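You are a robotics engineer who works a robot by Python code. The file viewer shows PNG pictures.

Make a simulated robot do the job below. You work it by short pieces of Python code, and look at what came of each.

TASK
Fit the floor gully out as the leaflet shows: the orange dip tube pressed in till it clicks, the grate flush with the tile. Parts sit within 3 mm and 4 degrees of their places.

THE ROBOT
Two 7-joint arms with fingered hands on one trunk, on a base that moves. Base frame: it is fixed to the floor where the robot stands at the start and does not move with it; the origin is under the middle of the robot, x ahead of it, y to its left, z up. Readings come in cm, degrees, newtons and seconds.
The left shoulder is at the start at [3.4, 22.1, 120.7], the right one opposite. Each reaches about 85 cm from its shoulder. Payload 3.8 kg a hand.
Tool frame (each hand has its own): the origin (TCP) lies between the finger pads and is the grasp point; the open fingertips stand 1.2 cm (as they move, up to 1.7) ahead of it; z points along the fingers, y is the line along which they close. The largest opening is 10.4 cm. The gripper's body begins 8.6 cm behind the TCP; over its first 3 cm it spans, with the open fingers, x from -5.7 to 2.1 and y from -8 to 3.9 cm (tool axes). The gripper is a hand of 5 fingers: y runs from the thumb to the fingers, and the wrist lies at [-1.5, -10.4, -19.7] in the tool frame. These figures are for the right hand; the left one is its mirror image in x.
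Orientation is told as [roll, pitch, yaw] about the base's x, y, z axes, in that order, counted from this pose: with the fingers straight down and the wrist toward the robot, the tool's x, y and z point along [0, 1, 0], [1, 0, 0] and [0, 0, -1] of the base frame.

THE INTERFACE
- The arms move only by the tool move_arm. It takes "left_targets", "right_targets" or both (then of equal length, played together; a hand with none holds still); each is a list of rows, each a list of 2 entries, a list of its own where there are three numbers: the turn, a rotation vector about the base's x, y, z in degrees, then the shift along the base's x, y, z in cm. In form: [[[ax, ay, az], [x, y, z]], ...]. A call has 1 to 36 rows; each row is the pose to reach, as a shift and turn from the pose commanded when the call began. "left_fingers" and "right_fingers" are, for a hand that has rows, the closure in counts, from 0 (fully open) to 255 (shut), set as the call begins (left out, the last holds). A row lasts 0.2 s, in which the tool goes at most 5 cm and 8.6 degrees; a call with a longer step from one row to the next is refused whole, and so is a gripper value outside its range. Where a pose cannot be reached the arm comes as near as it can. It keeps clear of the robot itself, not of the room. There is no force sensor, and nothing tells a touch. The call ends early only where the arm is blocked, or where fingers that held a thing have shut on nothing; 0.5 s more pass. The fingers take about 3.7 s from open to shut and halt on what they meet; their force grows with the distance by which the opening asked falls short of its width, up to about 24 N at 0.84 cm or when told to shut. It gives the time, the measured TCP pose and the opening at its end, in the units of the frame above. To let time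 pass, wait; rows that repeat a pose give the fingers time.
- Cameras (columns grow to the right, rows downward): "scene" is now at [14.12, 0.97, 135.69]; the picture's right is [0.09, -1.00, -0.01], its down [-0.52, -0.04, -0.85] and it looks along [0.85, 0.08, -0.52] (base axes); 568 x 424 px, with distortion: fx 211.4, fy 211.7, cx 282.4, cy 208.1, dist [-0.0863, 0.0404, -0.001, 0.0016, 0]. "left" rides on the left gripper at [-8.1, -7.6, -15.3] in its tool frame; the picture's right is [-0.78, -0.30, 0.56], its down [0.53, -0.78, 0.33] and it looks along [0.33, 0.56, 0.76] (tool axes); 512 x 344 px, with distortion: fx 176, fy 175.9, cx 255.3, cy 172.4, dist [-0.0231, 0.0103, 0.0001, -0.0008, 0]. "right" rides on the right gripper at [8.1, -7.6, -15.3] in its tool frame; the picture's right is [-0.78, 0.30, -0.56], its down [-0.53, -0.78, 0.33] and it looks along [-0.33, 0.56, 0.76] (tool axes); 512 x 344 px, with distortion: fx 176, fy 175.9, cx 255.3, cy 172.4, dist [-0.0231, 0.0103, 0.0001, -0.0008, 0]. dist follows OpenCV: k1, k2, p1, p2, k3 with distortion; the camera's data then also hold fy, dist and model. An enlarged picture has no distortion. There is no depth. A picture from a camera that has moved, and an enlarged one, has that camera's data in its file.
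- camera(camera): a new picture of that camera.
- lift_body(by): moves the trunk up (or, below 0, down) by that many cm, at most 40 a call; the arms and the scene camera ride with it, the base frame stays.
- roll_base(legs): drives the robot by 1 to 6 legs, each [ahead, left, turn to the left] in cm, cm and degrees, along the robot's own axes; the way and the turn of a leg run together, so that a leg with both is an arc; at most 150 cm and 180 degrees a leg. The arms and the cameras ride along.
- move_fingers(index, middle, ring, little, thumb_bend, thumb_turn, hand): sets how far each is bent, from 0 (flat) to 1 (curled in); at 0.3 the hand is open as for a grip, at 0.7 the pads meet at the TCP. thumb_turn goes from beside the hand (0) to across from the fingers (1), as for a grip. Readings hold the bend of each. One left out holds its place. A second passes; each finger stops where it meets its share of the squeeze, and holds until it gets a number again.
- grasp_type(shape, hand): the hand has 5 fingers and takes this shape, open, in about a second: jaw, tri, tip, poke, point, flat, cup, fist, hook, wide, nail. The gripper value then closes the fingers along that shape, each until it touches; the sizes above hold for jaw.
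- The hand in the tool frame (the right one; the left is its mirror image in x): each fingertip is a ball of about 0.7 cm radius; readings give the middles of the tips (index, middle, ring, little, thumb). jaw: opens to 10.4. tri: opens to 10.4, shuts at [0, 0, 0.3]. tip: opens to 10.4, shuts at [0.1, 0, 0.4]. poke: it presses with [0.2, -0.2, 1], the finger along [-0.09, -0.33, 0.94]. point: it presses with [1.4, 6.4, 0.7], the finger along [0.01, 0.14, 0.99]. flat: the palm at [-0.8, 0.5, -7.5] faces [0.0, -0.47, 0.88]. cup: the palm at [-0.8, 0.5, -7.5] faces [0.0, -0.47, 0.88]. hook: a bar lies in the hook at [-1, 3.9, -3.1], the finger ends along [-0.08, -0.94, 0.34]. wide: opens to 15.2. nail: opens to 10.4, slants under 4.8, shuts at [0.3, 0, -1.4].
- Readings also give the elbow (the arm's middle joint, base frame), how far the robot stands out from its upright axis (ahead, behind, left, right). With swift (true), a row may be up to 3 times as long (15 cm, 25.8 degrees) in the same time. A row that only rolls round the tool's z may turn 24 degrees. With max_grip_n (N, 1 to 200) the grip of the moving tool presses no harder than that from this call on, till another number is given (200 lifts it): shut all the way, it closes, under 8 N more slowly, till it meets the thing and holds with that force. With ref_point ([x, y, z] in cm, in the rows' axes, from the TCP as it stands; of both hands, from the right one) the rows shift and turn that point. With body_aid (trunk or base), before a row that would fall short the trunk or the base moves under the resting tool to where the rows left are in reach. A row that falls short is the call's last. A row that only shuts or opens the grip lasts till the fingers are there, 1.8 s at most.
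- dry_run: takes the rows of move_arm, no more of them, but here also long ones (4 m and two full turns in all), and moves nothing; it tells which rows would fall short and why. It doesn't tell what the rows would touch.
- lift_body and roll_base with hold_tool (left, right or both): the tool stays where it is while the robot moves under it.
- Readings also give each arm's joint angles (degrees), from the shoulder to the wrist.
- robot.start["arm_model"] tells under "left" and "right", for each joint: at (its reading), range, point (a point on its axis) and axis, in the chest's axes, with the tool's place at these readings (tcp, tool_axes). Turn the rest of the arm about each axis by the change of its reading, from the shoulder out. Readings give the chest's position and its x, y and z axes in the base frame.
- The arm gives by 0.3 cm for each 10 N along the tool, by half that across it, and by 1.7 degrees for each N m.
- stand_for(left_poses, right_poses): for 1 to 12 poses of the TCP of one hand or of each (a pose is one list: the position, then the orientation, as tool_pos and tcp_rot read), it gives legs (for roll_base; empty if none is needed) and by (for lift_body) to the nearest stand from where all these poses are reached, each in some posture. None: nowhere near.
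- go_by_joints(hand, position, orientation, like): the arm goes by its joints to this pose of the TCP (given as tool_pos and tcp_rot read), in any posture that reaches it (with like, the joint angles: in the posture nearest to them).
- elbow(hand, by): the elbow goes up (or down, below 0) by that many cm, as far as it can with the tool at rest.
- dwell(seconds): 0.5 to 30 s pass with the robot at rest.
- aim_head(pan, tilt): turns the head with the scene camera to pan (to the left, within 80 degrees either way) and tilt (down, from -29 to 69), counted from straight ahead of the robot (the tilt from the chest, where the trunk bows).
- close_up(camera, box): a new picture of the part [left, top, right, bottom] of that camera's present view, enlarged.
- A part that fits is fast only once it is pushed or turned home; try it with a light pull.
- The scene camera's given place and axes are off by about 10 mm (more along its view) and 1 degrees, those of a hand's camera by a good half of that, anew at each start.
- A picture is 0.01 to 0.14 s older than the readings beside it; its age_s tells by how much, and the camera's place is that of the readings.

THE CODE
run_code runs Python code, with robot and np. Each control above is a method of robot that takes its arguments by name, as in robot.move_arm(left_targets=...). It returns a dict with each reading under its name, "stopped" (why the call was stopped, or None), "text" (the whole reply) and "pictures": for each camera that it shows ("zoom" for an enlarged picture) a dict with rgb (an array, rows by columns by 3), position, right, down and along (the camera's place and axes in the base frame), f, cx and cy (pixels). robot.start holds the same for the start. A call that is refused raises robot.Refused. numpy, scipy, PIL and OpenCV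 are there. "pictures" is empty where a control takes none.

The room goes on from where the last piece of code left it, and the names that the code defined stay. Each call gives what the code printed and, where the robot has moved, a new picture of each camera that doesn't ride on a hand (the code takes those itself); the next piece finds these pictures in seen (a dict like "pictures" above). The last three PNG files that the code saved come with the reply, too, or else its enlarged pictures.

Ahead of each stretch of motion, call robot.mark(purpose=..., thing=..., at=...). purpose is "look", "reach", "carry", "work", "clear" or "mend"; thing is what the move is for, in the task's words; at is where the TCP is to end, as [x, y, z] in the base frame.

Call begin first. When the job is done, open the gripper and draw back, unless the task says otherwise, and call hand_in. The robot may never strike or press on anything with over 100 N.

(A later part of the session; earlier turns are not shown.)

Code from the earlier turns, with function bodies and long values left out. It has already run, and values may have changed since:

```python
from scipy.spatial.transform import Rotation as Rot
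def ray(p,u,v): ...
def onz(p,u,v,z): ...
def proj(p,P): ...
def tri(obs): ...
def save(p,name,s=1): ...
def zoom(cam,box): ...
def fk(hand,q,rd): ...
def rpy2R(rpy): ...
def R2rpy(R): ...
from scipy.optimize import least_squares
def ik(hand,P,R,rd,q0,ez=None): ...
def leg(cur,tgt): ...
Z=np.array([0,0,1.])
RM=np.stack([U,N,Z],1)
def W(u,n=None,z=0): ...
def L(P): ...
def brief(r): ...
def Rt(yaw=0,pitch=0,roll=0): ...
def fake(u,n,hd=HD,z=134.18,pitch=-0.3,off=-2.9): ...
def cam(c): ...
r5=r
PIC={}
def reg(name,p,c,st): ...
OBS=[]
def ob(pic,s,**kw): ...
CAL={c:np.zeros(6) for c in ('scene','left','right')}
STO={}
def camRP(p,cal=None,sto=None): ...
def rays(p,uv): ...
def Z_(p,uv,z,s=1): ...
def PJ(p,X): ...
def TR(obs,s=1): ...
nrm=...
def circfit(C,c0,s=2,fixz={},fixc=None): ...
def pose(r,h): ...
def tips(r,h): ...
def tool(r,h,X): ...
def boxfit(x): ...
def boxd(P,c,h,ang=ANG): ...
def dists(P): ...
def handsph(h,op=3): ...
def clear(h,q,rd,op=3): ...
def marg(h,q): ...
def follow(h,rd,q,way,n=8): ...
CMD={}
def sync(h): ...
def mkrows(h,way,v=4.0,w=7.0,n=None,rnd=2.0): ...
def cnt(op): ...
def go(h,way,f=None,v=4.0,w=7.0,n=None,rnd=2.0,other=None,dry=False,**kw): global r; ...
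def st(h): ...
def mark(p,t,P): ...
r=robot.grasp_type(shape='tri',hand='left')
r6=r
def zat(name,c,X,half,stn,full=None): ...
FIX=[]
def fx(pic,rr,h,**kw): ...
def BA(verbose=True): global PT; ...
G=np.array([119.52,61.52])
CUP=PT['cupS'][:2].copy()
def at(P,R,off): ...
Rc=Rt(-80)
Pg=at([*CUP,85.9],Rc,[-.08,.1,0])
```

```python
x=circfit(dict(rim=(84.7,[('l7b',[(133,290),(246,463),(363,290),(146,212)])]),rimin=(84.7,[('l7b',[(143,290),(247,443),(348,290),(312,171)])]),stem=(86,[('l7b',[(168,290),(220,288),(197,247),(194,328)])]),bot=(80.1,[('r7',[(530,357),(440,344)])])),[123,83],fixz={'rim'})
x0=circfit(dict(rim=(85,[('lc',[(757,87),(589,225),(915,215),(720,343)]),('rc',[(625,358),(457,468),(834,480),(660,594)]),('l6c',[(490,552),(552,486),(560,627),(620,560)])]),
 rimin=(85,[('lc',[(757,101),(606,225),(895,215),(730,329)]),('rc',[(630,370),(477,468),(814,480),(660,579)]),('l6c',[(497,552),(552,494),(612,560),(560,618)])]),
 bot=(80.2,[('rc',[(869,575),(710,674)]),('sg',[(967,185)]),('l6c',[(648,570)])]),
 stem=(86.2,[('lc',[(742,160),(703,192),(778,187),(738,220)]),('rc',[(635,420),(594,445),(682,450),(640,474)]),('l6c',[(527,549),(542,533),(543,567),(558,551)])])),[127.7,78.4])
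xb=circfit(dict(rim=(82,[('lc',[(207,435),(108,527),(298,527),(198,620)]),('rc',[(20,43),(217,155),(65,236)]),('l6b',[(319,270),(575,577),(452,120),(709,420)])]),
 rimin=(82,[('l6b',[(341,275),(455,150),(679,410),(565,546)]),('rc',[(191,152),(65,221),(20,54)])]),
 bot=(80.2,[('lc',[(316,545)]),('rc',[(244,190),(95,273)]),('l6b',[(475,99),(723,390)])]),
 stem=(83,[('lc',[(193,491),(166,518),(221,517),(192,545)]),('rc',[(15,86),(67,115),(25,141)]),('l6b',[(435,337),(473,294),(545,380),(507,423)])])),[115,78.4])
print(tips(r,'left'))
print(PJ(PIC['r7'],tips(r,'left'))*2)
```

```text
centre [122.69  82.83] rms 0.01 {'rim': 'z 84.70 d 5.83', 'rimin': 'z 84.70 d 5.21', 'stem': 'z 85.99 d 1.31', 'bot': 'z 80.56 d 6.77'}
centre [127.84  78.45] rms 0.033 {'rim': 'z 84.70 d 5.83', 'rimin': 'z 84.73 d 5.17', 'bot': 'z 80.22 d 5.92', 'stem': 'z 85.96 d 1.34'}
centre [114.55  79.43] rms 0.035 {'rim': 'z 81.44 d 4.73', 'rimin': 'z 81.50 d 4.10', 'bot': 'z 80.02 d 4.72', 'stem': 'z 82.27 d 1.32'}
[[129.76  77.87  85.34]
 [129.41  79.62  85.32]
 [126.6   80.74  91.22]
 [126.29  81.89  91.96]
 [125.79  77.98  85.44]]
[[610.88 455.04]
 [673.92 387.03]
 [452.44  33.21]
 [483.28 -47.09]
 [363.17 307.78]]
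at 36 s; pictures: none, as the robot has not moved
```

```python
CUP=x[:2].copy();BLUE=xb[:2].copy();Rc=Rt(-10);off=[-.06,.12,0]
p=L(CMD['left'][0]);way=[(p+[0,0,4],Rt(-78)),(at([*CUP,90],Rc,off),Rc),(at([*CUP,88.2],Rc,off),Rc)]
follow('left',r,r['left_joint angles'],way+[(at([*CUP,85.8],Rc,off),Rc)],4);
```

```text
[127.74  78.51  89.9 ] err 0.0 [ 44.  16. -31.  70.  62. -79. -56.] elb [107.  47. 106.] {'tile': 2.9, 'wall': 4.4}
   [122.61  82.72  90.  ] err 0.0 [ 32.  12. -24.  85.  15. -72.  13.] elb [108.  43. 102.] {'tile': 2.6, 'wall': 1.8}
   [122.61  82.72  88.2 ] err 0.0 [ 31.  12. -24.  83.  14. -69.  13.] elb [108.  42. 102.] {'tile': 2.2, 'wall': 1.8}
   [122.61  82.72  85.8 ] err 0.0 [ 30.  12. -25.  80.  14. -65.  13.] elb [108.  42. 102.] {'tile': 1.6, 'wall': 1.8}
at 36 s; pictures: none, as the robot has not moved
```

```python
mark('mend','grey cup',at([*CUP,85.9],Rc,off))
go('left',way,f=cnt(2.05),v=2)
r8=r
save(zat('l8','left',[[*CUP,85.5]],55,'l8'),'a.png',2)
save(zat('s8','scene',[[*CUP,88]],35,'s8'),'b.png',2)
print(PJ(PIC['l8'],[*CUP,86.1])*2,PJ(PIC['l8'],tips(r,'left'))*2)
```

```text
t 39.2 left [122.74  82.72  88.08] [ 0.1  0.1 -9.7] open 2.08 q [31.9, 13.9, -26.5, 83.4, 15.7, -68.5, 15.0] elb [107.  42. 102.] chest [135.2   22.31 126.15] {'tile': 2.4, 'wall': 1.9}
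   tips [[-0.96, 1.71, 0.46], [0.93, 1.71, 0.38], [2.48, -0.76, -5.5], [3.59, -0.77, -6.19], [-0.07, -1.77, 0.28]] [0.62, 0.62, 0.95, 0.96, 0.62, 1.0]
["left joints allow a turn about the tool's z of: [80.0, -100.0]"]
[[499.92 341.92]] [[471.36 217.41]
 [386.87 269.14]
 [ 81.22 386.91]
 [-18.32 418.71]
 [489.44 424.58]]
at 39 s; pictures: scene, a.png, b.png
```

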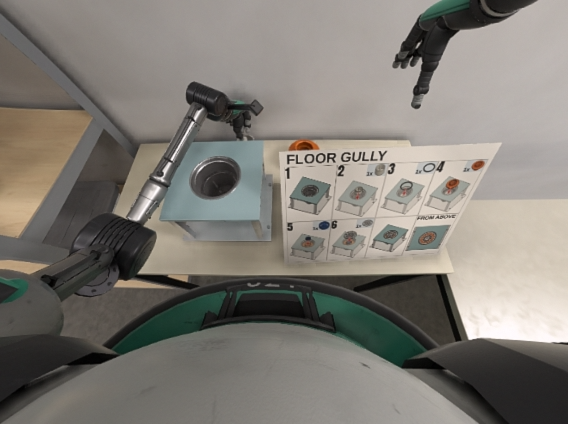

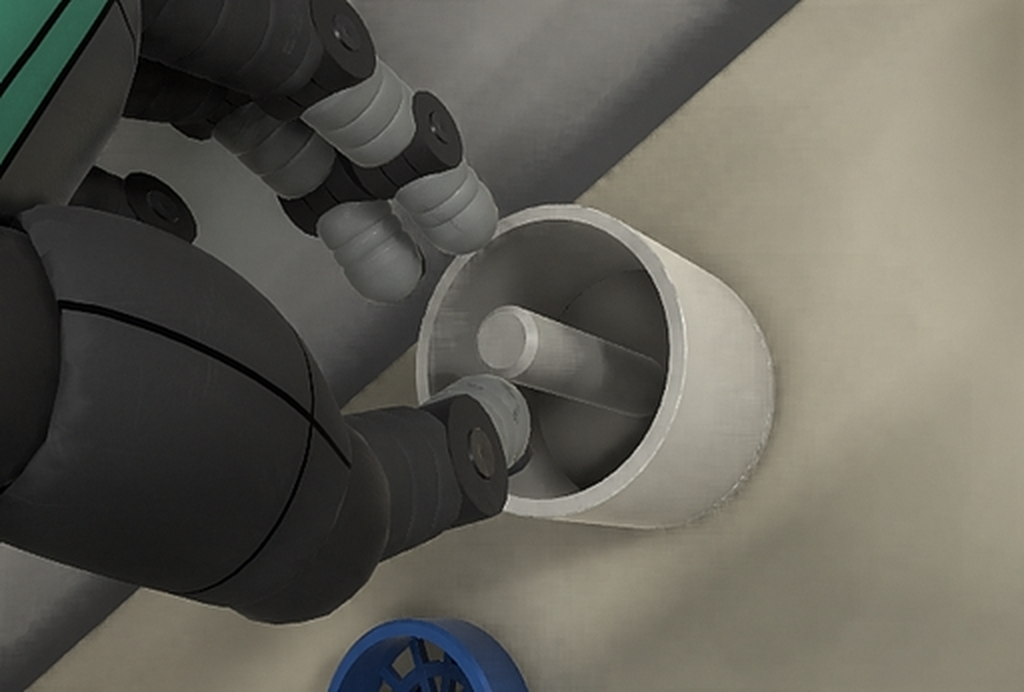

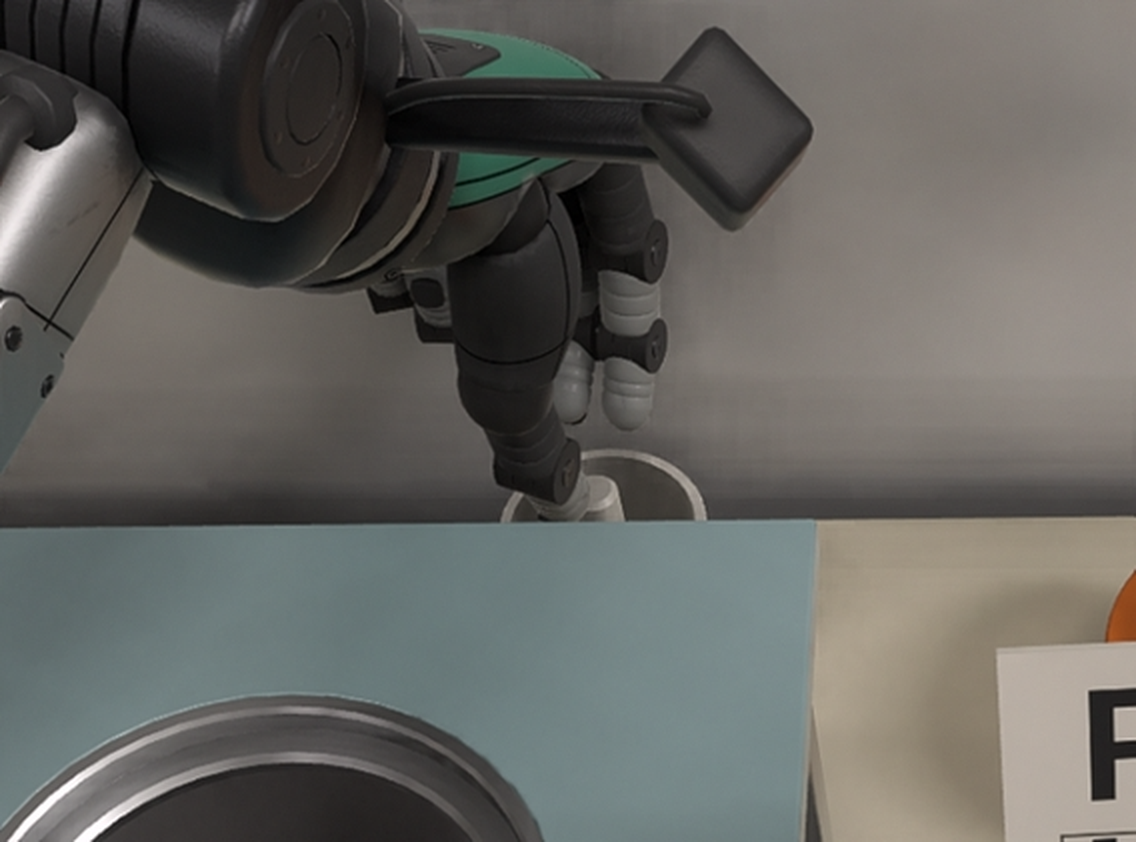

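```python
def bias(h,d): CMD[h]=(CMD[h][0]+W(d),CMD[h][1])
bias('left',[.07,-.03,-.13])
mark('reach','grey cup',at([*CUP,85.9],Rc,off))
go('left',[(at([*CUP,85.9],Rc,off),Rc)],v=.55)
p=zat('l9','left',[[*CUP,85.5]],55,'l9');save(p,'a.png',2)
print(PJ(p,[*CUP,86.1])*2,PJ(p,tips(r,'left'))*2)
```

```text
t 40.7 left [122.59  82.85  85.81] [ 0.1  0.  -9.9] open 2.08 q [30.9, 13.6, -26.9, 80.8, 15.1, -65.1, 14.7] elb [107.  42. 102.] chest [135.2   22.32 126.14] {'tile': 1.8, 'wall': 1.9}
   tips [[-0.96, 1.71, 0.46], [0.93, 1.71, 0.38], [2.48, -0.76, -5.5], [3.59, -0.77, -6.19], [-0.07, -1.77, 0.28]] [0.62, 0.62, 0.95, 0.96, 0.62, 1.0]
["left joints allow a turn about the tool's z of: [80.0, -100.0]"]
[[493.81 342.69]] [[527.44 242.03]
 [443.58 293.58]
 [137.22 409.4 ]
 [ 38.4  440.84]
 [544.52 447.73]]
at 41 s; pictures: scene, a.png
```

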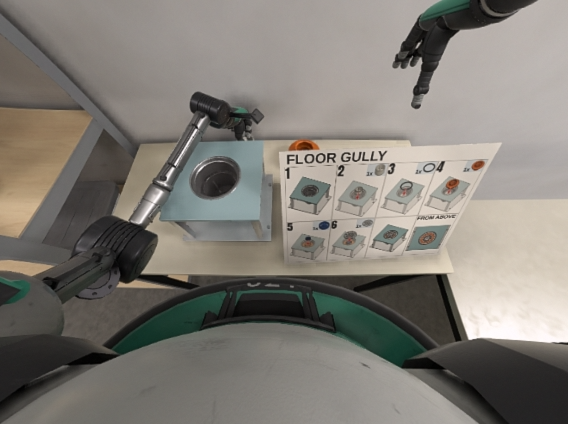

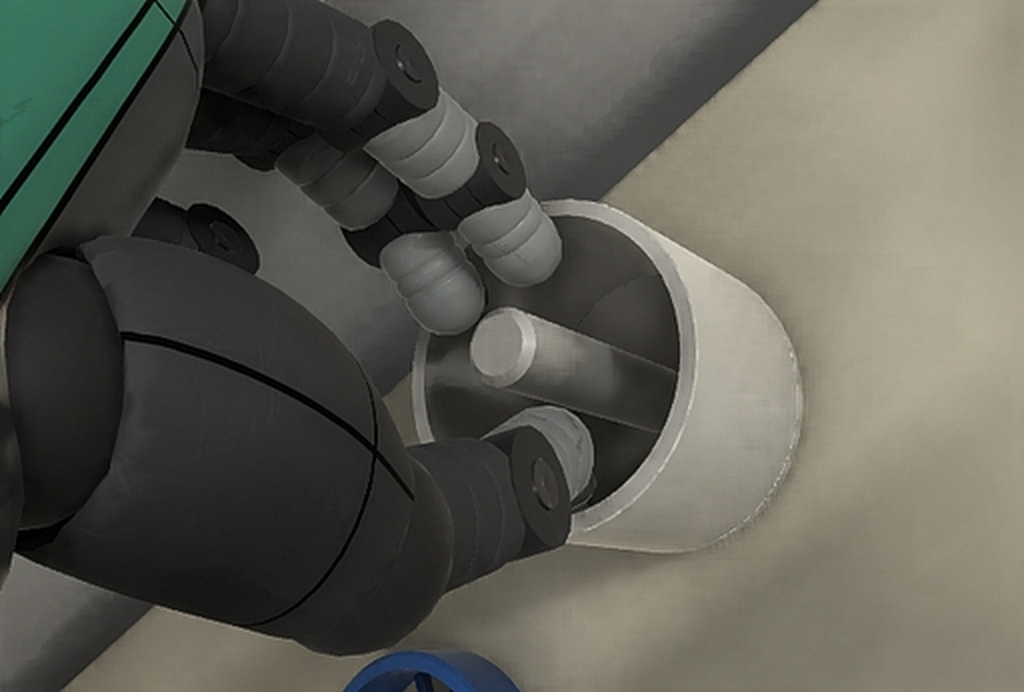

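```python
def grip(h,f,n=1,**kw):
    global r
    r=robot.move_arm(**{h+'_targets':[[[0,0,0],[0,0,0]]]*n,h+'_fingers':f},**kw);st(h)
    ex=[l for l in r['text'].split('\n') if l.split(':')[0] not in robot.start]
    if ex: print(ex)
grip('left',255,max_grip_n=7)
p=zat('l10','left',[[*CUP,85.5]],55,'l10');save(p,'a.png',2)
```

```text
t 42.3 left [122.59  82.86  85.83] [ 0.   0.  -9.9] open 0.45 q [30.9, 13.6, -26.9, 80.8, 15.1, -65.0, 14.7] elb [107.  42. 102.] chest [135.2   22.32 126.14] {'tile': 1.8, 'wall': 1.9}
   tips [[-0.9, 1.09, 0.5], [0.79, 0.81, 0.34], [2.53, -0.68, -5.95], [3.58, -0.79, -6.63], [0.03, -1.2, 0.39]] [0.67, 0.7, 0.98, 0.99, 0.68, 1.0]
["left joints allow a turn about the tool's z of: [80.0, -100.0]"]
at 42 s; pictures: scene, a.png
```

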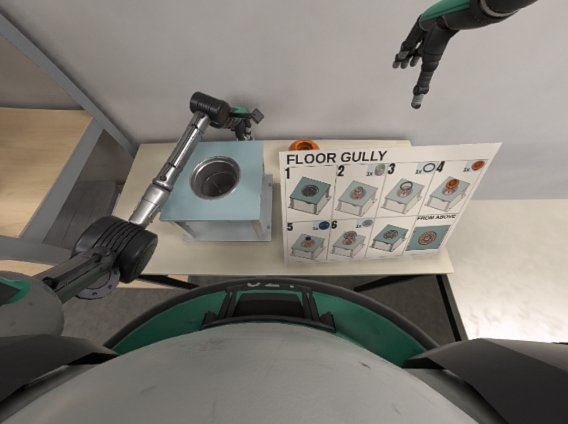

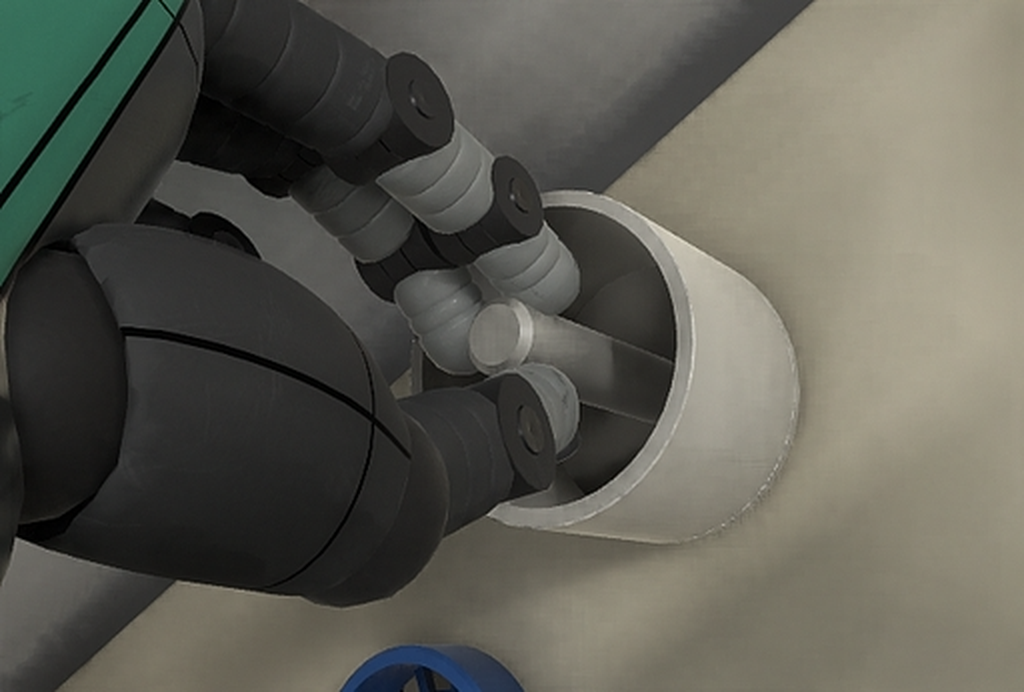

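```python
Rg=Rt(-45);p=L(CMD['left'][0])
way=[(p+[0,-.5,5],Rc),((p[0],p[1]-2,104.5),Rt(-20)),(at([*G,104.5],Rg,off),Rg),(at([*G,101.5],Rg,off),Rg)]
follow('left',r,r['left_joint angles'],way+[(at([*G,91.5],Rg,off),Rg)],4);
mark('carry','grey cup',at([*G,91.5],Rg,off))
go('left',way,v=2.6,rnd=1.6)
r11=r
p=zat('l11','left',[[*G,99]],70,'l11');save(p,'a.png',2)
p=zat('s11','scene',[[*G,98]],32,'s11');save(p,'b.png',2)
save(PIC['full_l11'],'c.png',2)
```

```text
[122.61  82.22  90.9 ] err 0.0 [ 33.  15. -26.  87.  16. -73.  15.] elb [107.  43. 103.] {'tile': 2.1, 'wall': 2.0}
   [122.61  80.72 104.5 ] err 0.0 [ 43.  17. -22.  97.  29. -91.   7.] elb [106.  47. 106.] {'tile': 3.0, 'wall': 2.5}
   [119.39  61.48 104.5 ] err 0.0 [  15.   30.   -5.  136.   53. -100.   -6.] elb [ 99.  34. 102.] {'tile': 4.7}
   [119.39  61.48 101.5 ] err 0.0 [ 10.  30.  -5. 135.  50. -95.  -9.] elb [ 99.  32. 101.] {}
   [119.39  61.48  91.5 ] err 0.0 [ -3.  29.  -8. 128.  43. -79. -18.] elb [ 99.  26. 100.] {'tile': -3.1}
t 46.3 left [119.41  61.55 101.54] [  0.    0.1 -44.9] open 0.17 q [9.7, 31.2, -5.3, 134.9, 50.6, -94.5, -8.5] elb [ 98.  32. 101.] chest [135.19  22.32 126.13] {}
   tips [[-1.04, 1.02, 0.53], [0.96, 0.66, 0.39], [2.53, -0.35, -6.48], [3.65, -0.52, -6.99], [0.02, -0.95, 0.32]] [0.66, 0.7, 1.0, 1.0, 0.69, 1.0]
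["left joints allow a turn about the tool's z of: [200.0, -80.0]"]
at 46 s; pictures: scene, a.png, b.png, c.png
```

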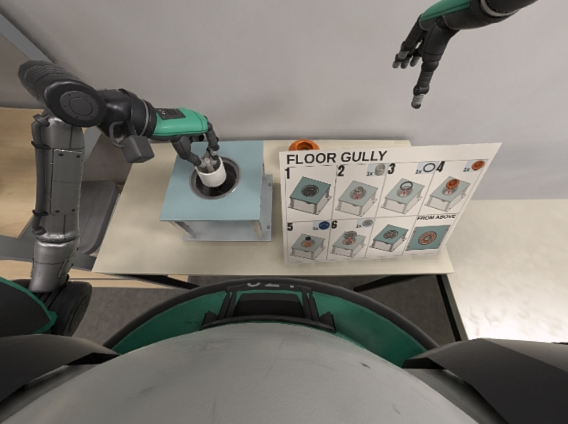

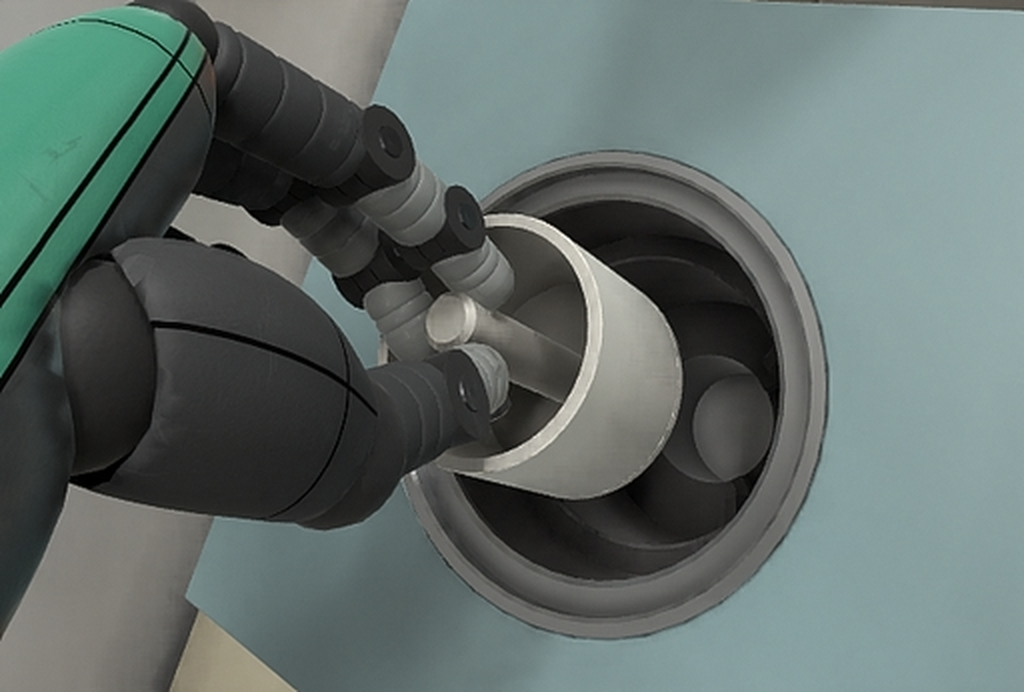

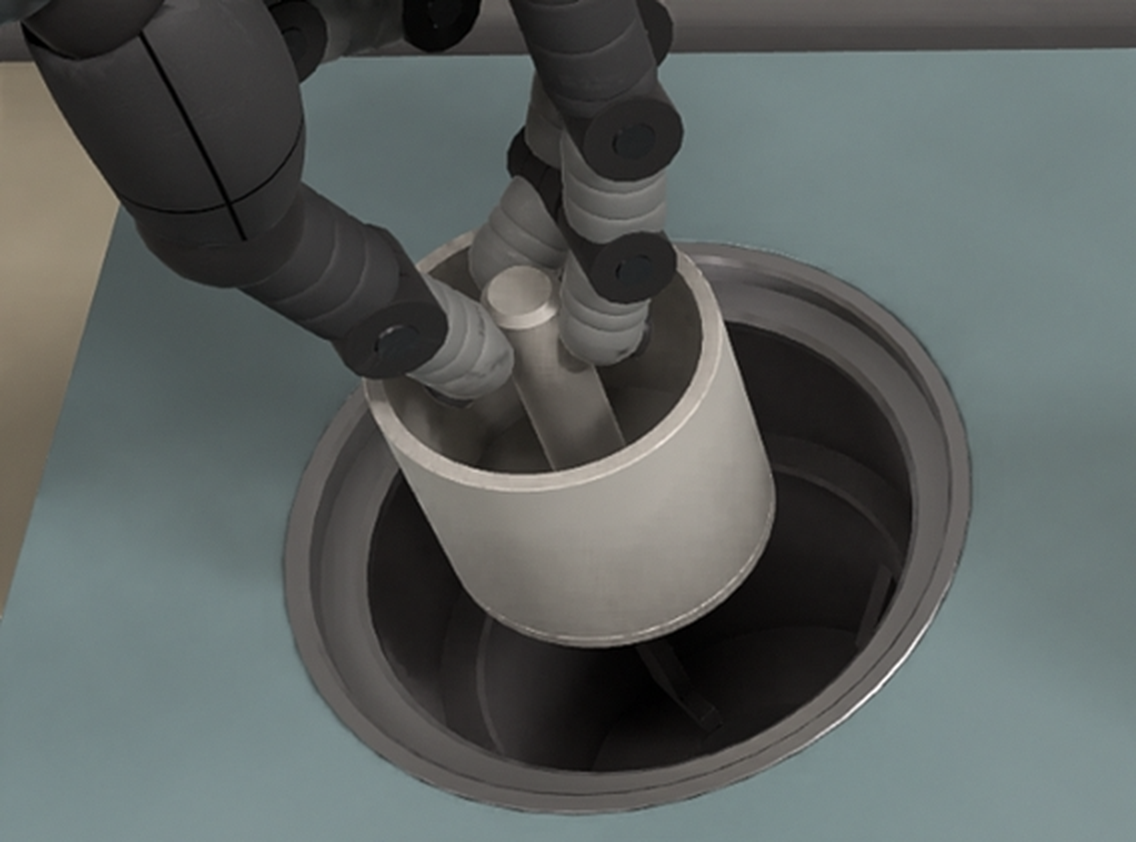

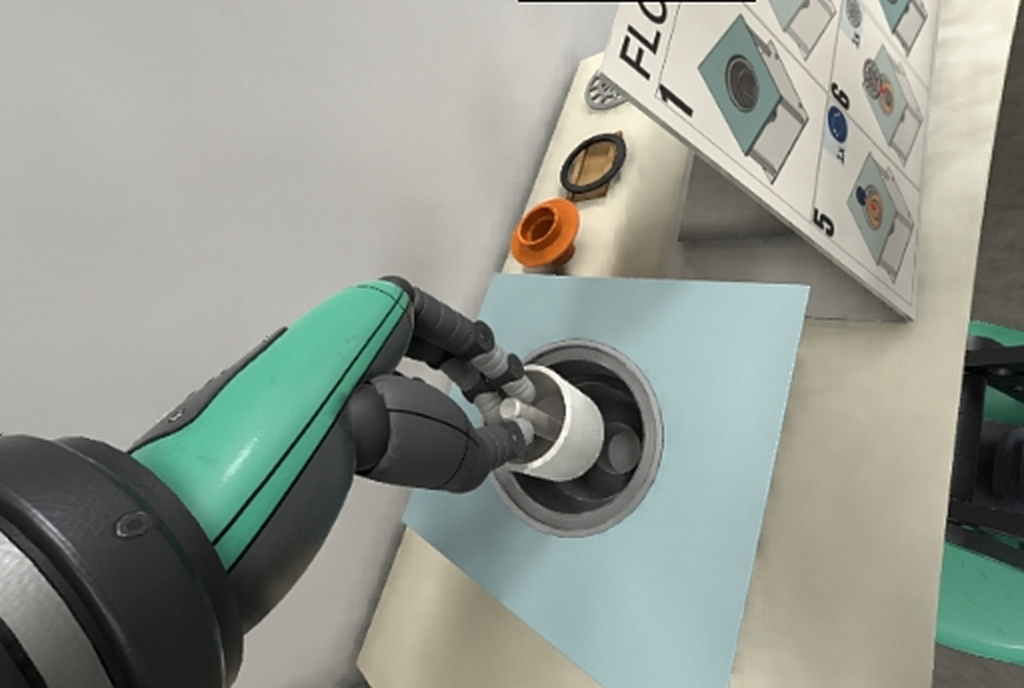

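```python
def axfit(C,c0,s=2):
    # C: list of (height on axis, radius, [(pic,pts)]) ; returns base point and axis
    Rr=[(hh,rad,*rays(PIC[p],(np.array(pts,float)+.5)/s-.5)) for hh,rad,O in C for p,pts in O]
    def f(x):
        a=np.r_[x[3:5],1];a/=np.linalg.norm(a);E=[]
        for hh,rad,o,d in Rr:
            c=x[:3]+a*hh;X=o+d*(((c-o)@a)/(d@a))[:,None];E+=list(np.linalg.norm(X-c,axis=1)-rad)
        return np.r_[E,x[3:5]*.02]
    S=least_squares(f,np.r_[c0,0,0]);sd=np.sqrt(np.diag(np.linalg.inv(S.jac.T@S.jac)))*.03
    print('base',S.x[:3],'tilt deg',np.degrees(S.x[3:]),'rms',np.sqrt((S.fun**2).mean()).round(3),'sd',sd[:3],np.degrees(sd[3:]));return S.x
xc=axfit([(4.7,2.92,[('l11',[(603,315),(510,213),(478,473)]),('s11',[(724,335),(520,491),(362,380)])]),
 (4.72,2.59,[('l11',[(587,315),(505,226),(475,458)]),('s11',[(703,335),(522,474)])]),
 (0.15,2.94,[('l11',[(682,378),(578,499)]),('s11',[(775,505),(595,645)])]),
 (5.97,.67,[('l11',[(426,322),(477,322),(452,293)]),('s11',[(482,298),(559,294),(520,330),(522,264)])])],[*G,95.7])
xg=axfit([(0,6.25,[('l11',[(625,150),(829,400),(610,640)]),('s11',[(282,568),(570,814),(973,470),(690,239)])])],[*G,95.5])
print(tool(r,'left',xc[:3]))
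circfit(dict(step=(85.6,[('l6g',[(619,245),(612,262),(737,448),(766,460),(826,205),(860,218)]),('lg',[(385,292),(497,248),(578,361),(459,404)]),('s11',[(712,722)]),('sg',[(590,435)])]),
 stepo=(85.6,[('l6g',[(722,485),(755,500),(590,230)]),('lg',[(614,373)]),('s11',[(703,709)]),('sg',[(578,428)])])),G,fixc=G)
```

```text
base [119.23  61.48  95.63] tilt deg [3.39 0.7 ] rms 0.033 sd [0.02 0.03 0.03] [0.29 0.3 ]
base [119.47  61.54  95.53] tilt deg [-0.56  0.11] rms 0.007 sd [0.02 0.03 0.04] [0.58 0.3 ]
[ 0.07 -0.16  5.91]
centre [119.52  61.52] rms 0.103 {'step': 'z 85.38 d 4.51', 'stepo': 'z 85.20 d 5.78'}
at 46 s; pictures: none, as the robot has not moved
```

```python
def upright(h,x,base,yaw=0):
    a=np.r_[x[3:5],1];a/=np.linalg.norm(a);D=Rot.from_euler('z',yaw,degrees=True).as_matrix()@Rot.from_rotvec(np.cross(a,Z)).as_matrix()
    p=L(CMD[h][0]);return np.array(base,float)+D@(p-x[:3]),RM@D@RM.T@CMD[h][1]
G=np.array([119.50,61.53])
w1=upright('left',xc,[*G,92]);w2=upright('left',xc,[*G,87.8]);w3=upright('left',xc,[*G,85.75])
go('left',[w1,w2],v=2)
go('left',[w3],v=.6)
p=zat('l12','left',[[*G,92]],70,'l12');save(p,'a.png',2);print(PJ(p,[*G,91.8])*2)
p=zat('s12','scene',[[*G,94]],32,'s12');save(p,'b.png',2);print(PJ(p,[*G,91.8])*2)
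```

```text
t 48.0 left [119.25  61.43  93.6 ] [ -1.5  -2.9 -45. ] open 0.19 q [-3.6, 29.4, -4.0, 130.0, 47.5, -79.5, -18.6] elb [ 99.  27. 100.] chest [135.21  22.33 126.13] {'tile': -1.0}
   tips [[-0.95, 0.98, 0.49], [0.89, 0.66, 0.3], [2.53, -0.35, -6.48], [3.65, -0.52, -6.99], [0.02, -0.95, 0.32]] [0.66, 0.7, 1.0, 1.0, 0.69, 1.0]
["left joints allow a turn about the tool's z of: [190.0, -100.0]"]
t 49.2 left [119.22  61.38  91.54] [ -1.6  -2.9 -45. ] open 0.19 q [-5.6, 29.1, -4.8, 128.1, 46.5, -76.3, -20.5] elb [ 99.  25. 100.] chest [135.2   22.32 126.12] {'tile': -3.1}
   tips [[-0.95, 0.98, 0.49], [0.89, 0.66, 0.3], [2.53, -0.35, -6.48], [3.65, -0.52, -6.99], [0.02, -0.95, 0.32]] [0.66, 0.7, 1.0, 1.0, 0.69, 1.0]
["left joints allow a turn about the tool's z of: [190.0, -90.0]"]
[[518.81 350.11]]
[[621.74 500.86]]
at 49 s; pictures: scene, a.png, b.png
```

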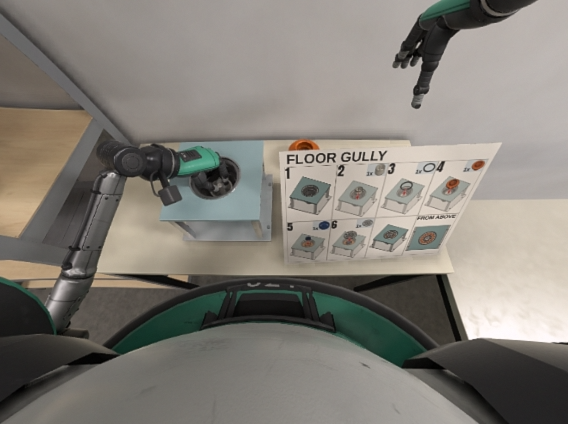

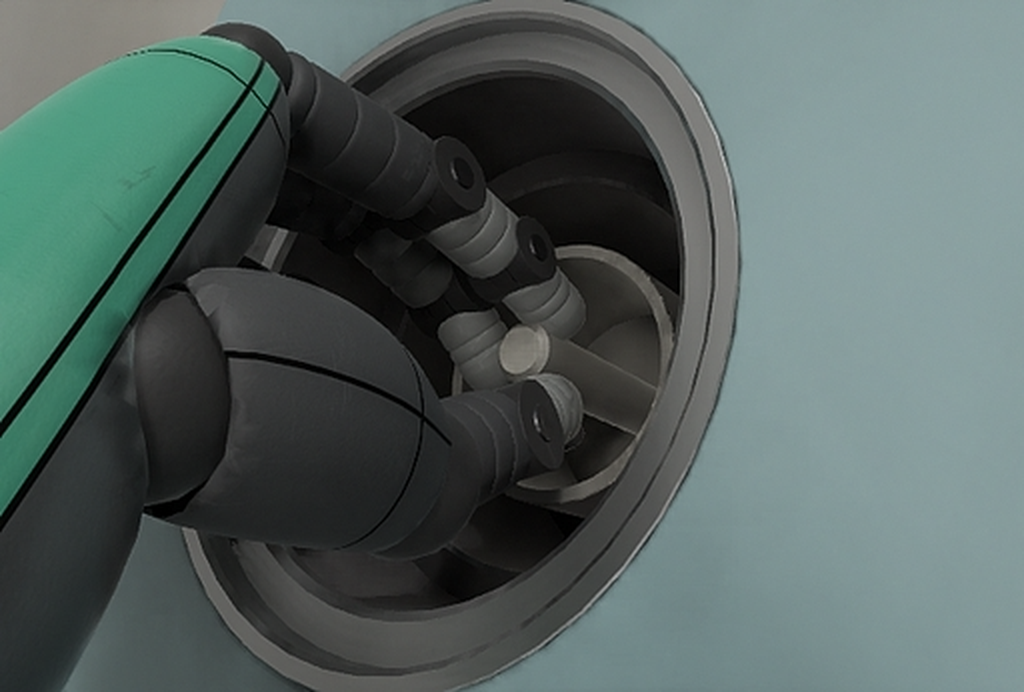

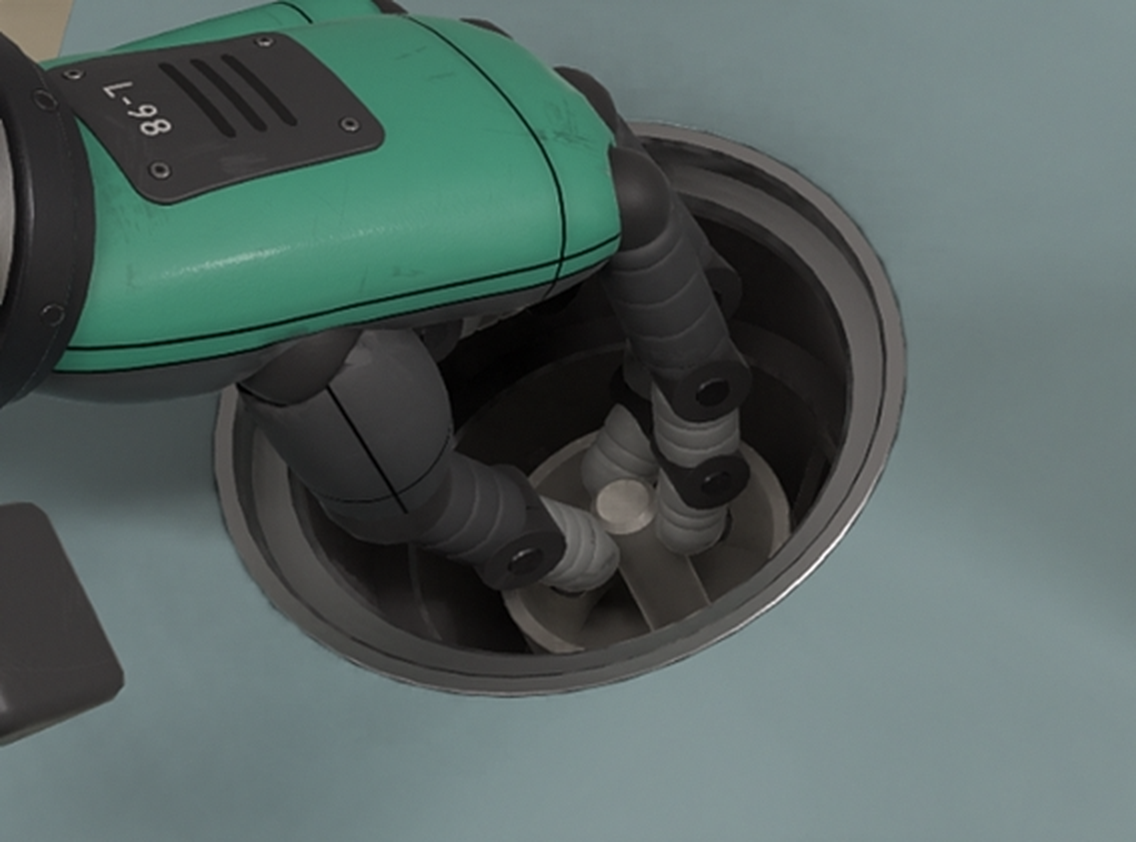

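```python
p=L(CMD['left'][0]);Rk=CMD['left'][1]
go('left',[(p-[0,0,.2],Rk)],n=1)
LP=np.array([101,64,107.]);mark('clear','grey cup',LP)
grip('left',cnt(1.8))
go('left',[(p+[0,0,2.2],Rk)],v=1)
go('left',[(p+[0,0,10],Rk),(LP,Rt(-60))],v=3.5)
r13=r
p=zat('l13','left',[[*G,92]],60,'l13');save(p,'a.png',2);print(PJ(p,[*G,91.5])*2)
p=zat('s13','scene',[[*G,93]],28,'s13');save(p,'b.png',2);print(PJ(p,[*G,91.5])*2)
save(PIC['full_l13'],'c.png',2)
print(Z_(PIC['full_l11'],[(511,170),(511,220),(511,270)],80),Z_(PIC['full_l13'],[(511,20),(511,70),(511,120),(511,170)],80))
```

```text
t 49.7 left [119.3   61.51  91.54] [ -1.5  -2.9 -45. ] open 0.19 q [-5.7, 29.1, -4.8, 128.0, 46.4, -76.1, -20.6] elb [ 99.  25. 100.] chest [135.2   22.32 126.12] {'tile': -3.2}
   tips [[-0.95, 0.98, 0.49], [0.89, 0.66, 0.3], [2.53, -0.35, -6.48], [3.65, -0.52, -6.99], [0.02, -0.95, 0.32]] [0.66, 0.7, 1.0, 1.0, 0.69, 1.0]
["left joints allow a turn about the tool's z of: [190.0, -80.0]"]
t 51.2 left [119.3   61.5   91.51] [ -1.6  -3.1 -45. ] open 1.72 q [-5.7, 29.1, -4.8, 128.0, 46.4, -76.0, -20.6] elb [ 99.  26. 100.] chest [135.2   22.32 126.12] {'tile': -3.2}
   tips [[-0.84, 1.59, 0.34], [0.79, 1.62, 0.43], [2.53, -0.87, -5.58], [3.79, -0.8, -6.23], [-0.06, -1.64, 0.39]] [0.63, 0.63, 0.96, 0.97, 0.63, 1.0]
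["left joints allow a turn about the tool's z of: [190.0, -80.0]"]
t 52.4 left [119.32  61.37  93.84] [ -1.5  -3.  -44.8] open 1.72 q [-3.6, 29.9, -3.9, 130.4, 47.8, -79.5, -18.1] elb [ 99.  26. 100.] chest [135.21  22.33 126.12] {'tile': -0.8}
   tips [[-0.84, 1.59, 0.34], [0.79, 1.62, 0.43], [2.5, -0.68, -5.55], [3.62, -0.91, -6.2], [-0.06, -1.64, 0.39]] [0.63, 0.63, 0.95, 0.96, 0.63, 1.0]
["left joints allow a turn about the tool's z of: [190.0, -110.0]"]
t 54.9 left [100.81  63.97 107.19] [  0.1  -0.1 -60. ] open 1.72 q [13.6, 50.9, 15.7, 110.4, 85.9, -99.5, -40.9] elb [ 90.  32. 109.] chest [135.19  22.3  126.16] {}
   tips [[-0.84, 1.59, 0.34], [0.79, 1.62, 0.43], [2.5, -0.68, -5.55], [3.62, -0.91, -6.2], [-0.06, -1.64, 0.39]] [0.63, 0.63, 0.95, 0.96, 0.63, 1.0]
["left joints allow a turn about the tool's z of: [140.0, -120.0]"]
[[516.6  358.09]]
[[602.55 477.12]]
[[135.39  39.54  80.  ]
 [128.68  39.14  80.  ]
 [122.72  38.85  80.  ]] [[141.65  31.2   80.  ]
 [130.68  33.14  80.  ]
 [121.01  34.98  80.  ]
 [112.48  36.69  80.  ]]
at 55 s; pictures: scene, a.png, b.png, c.png
```

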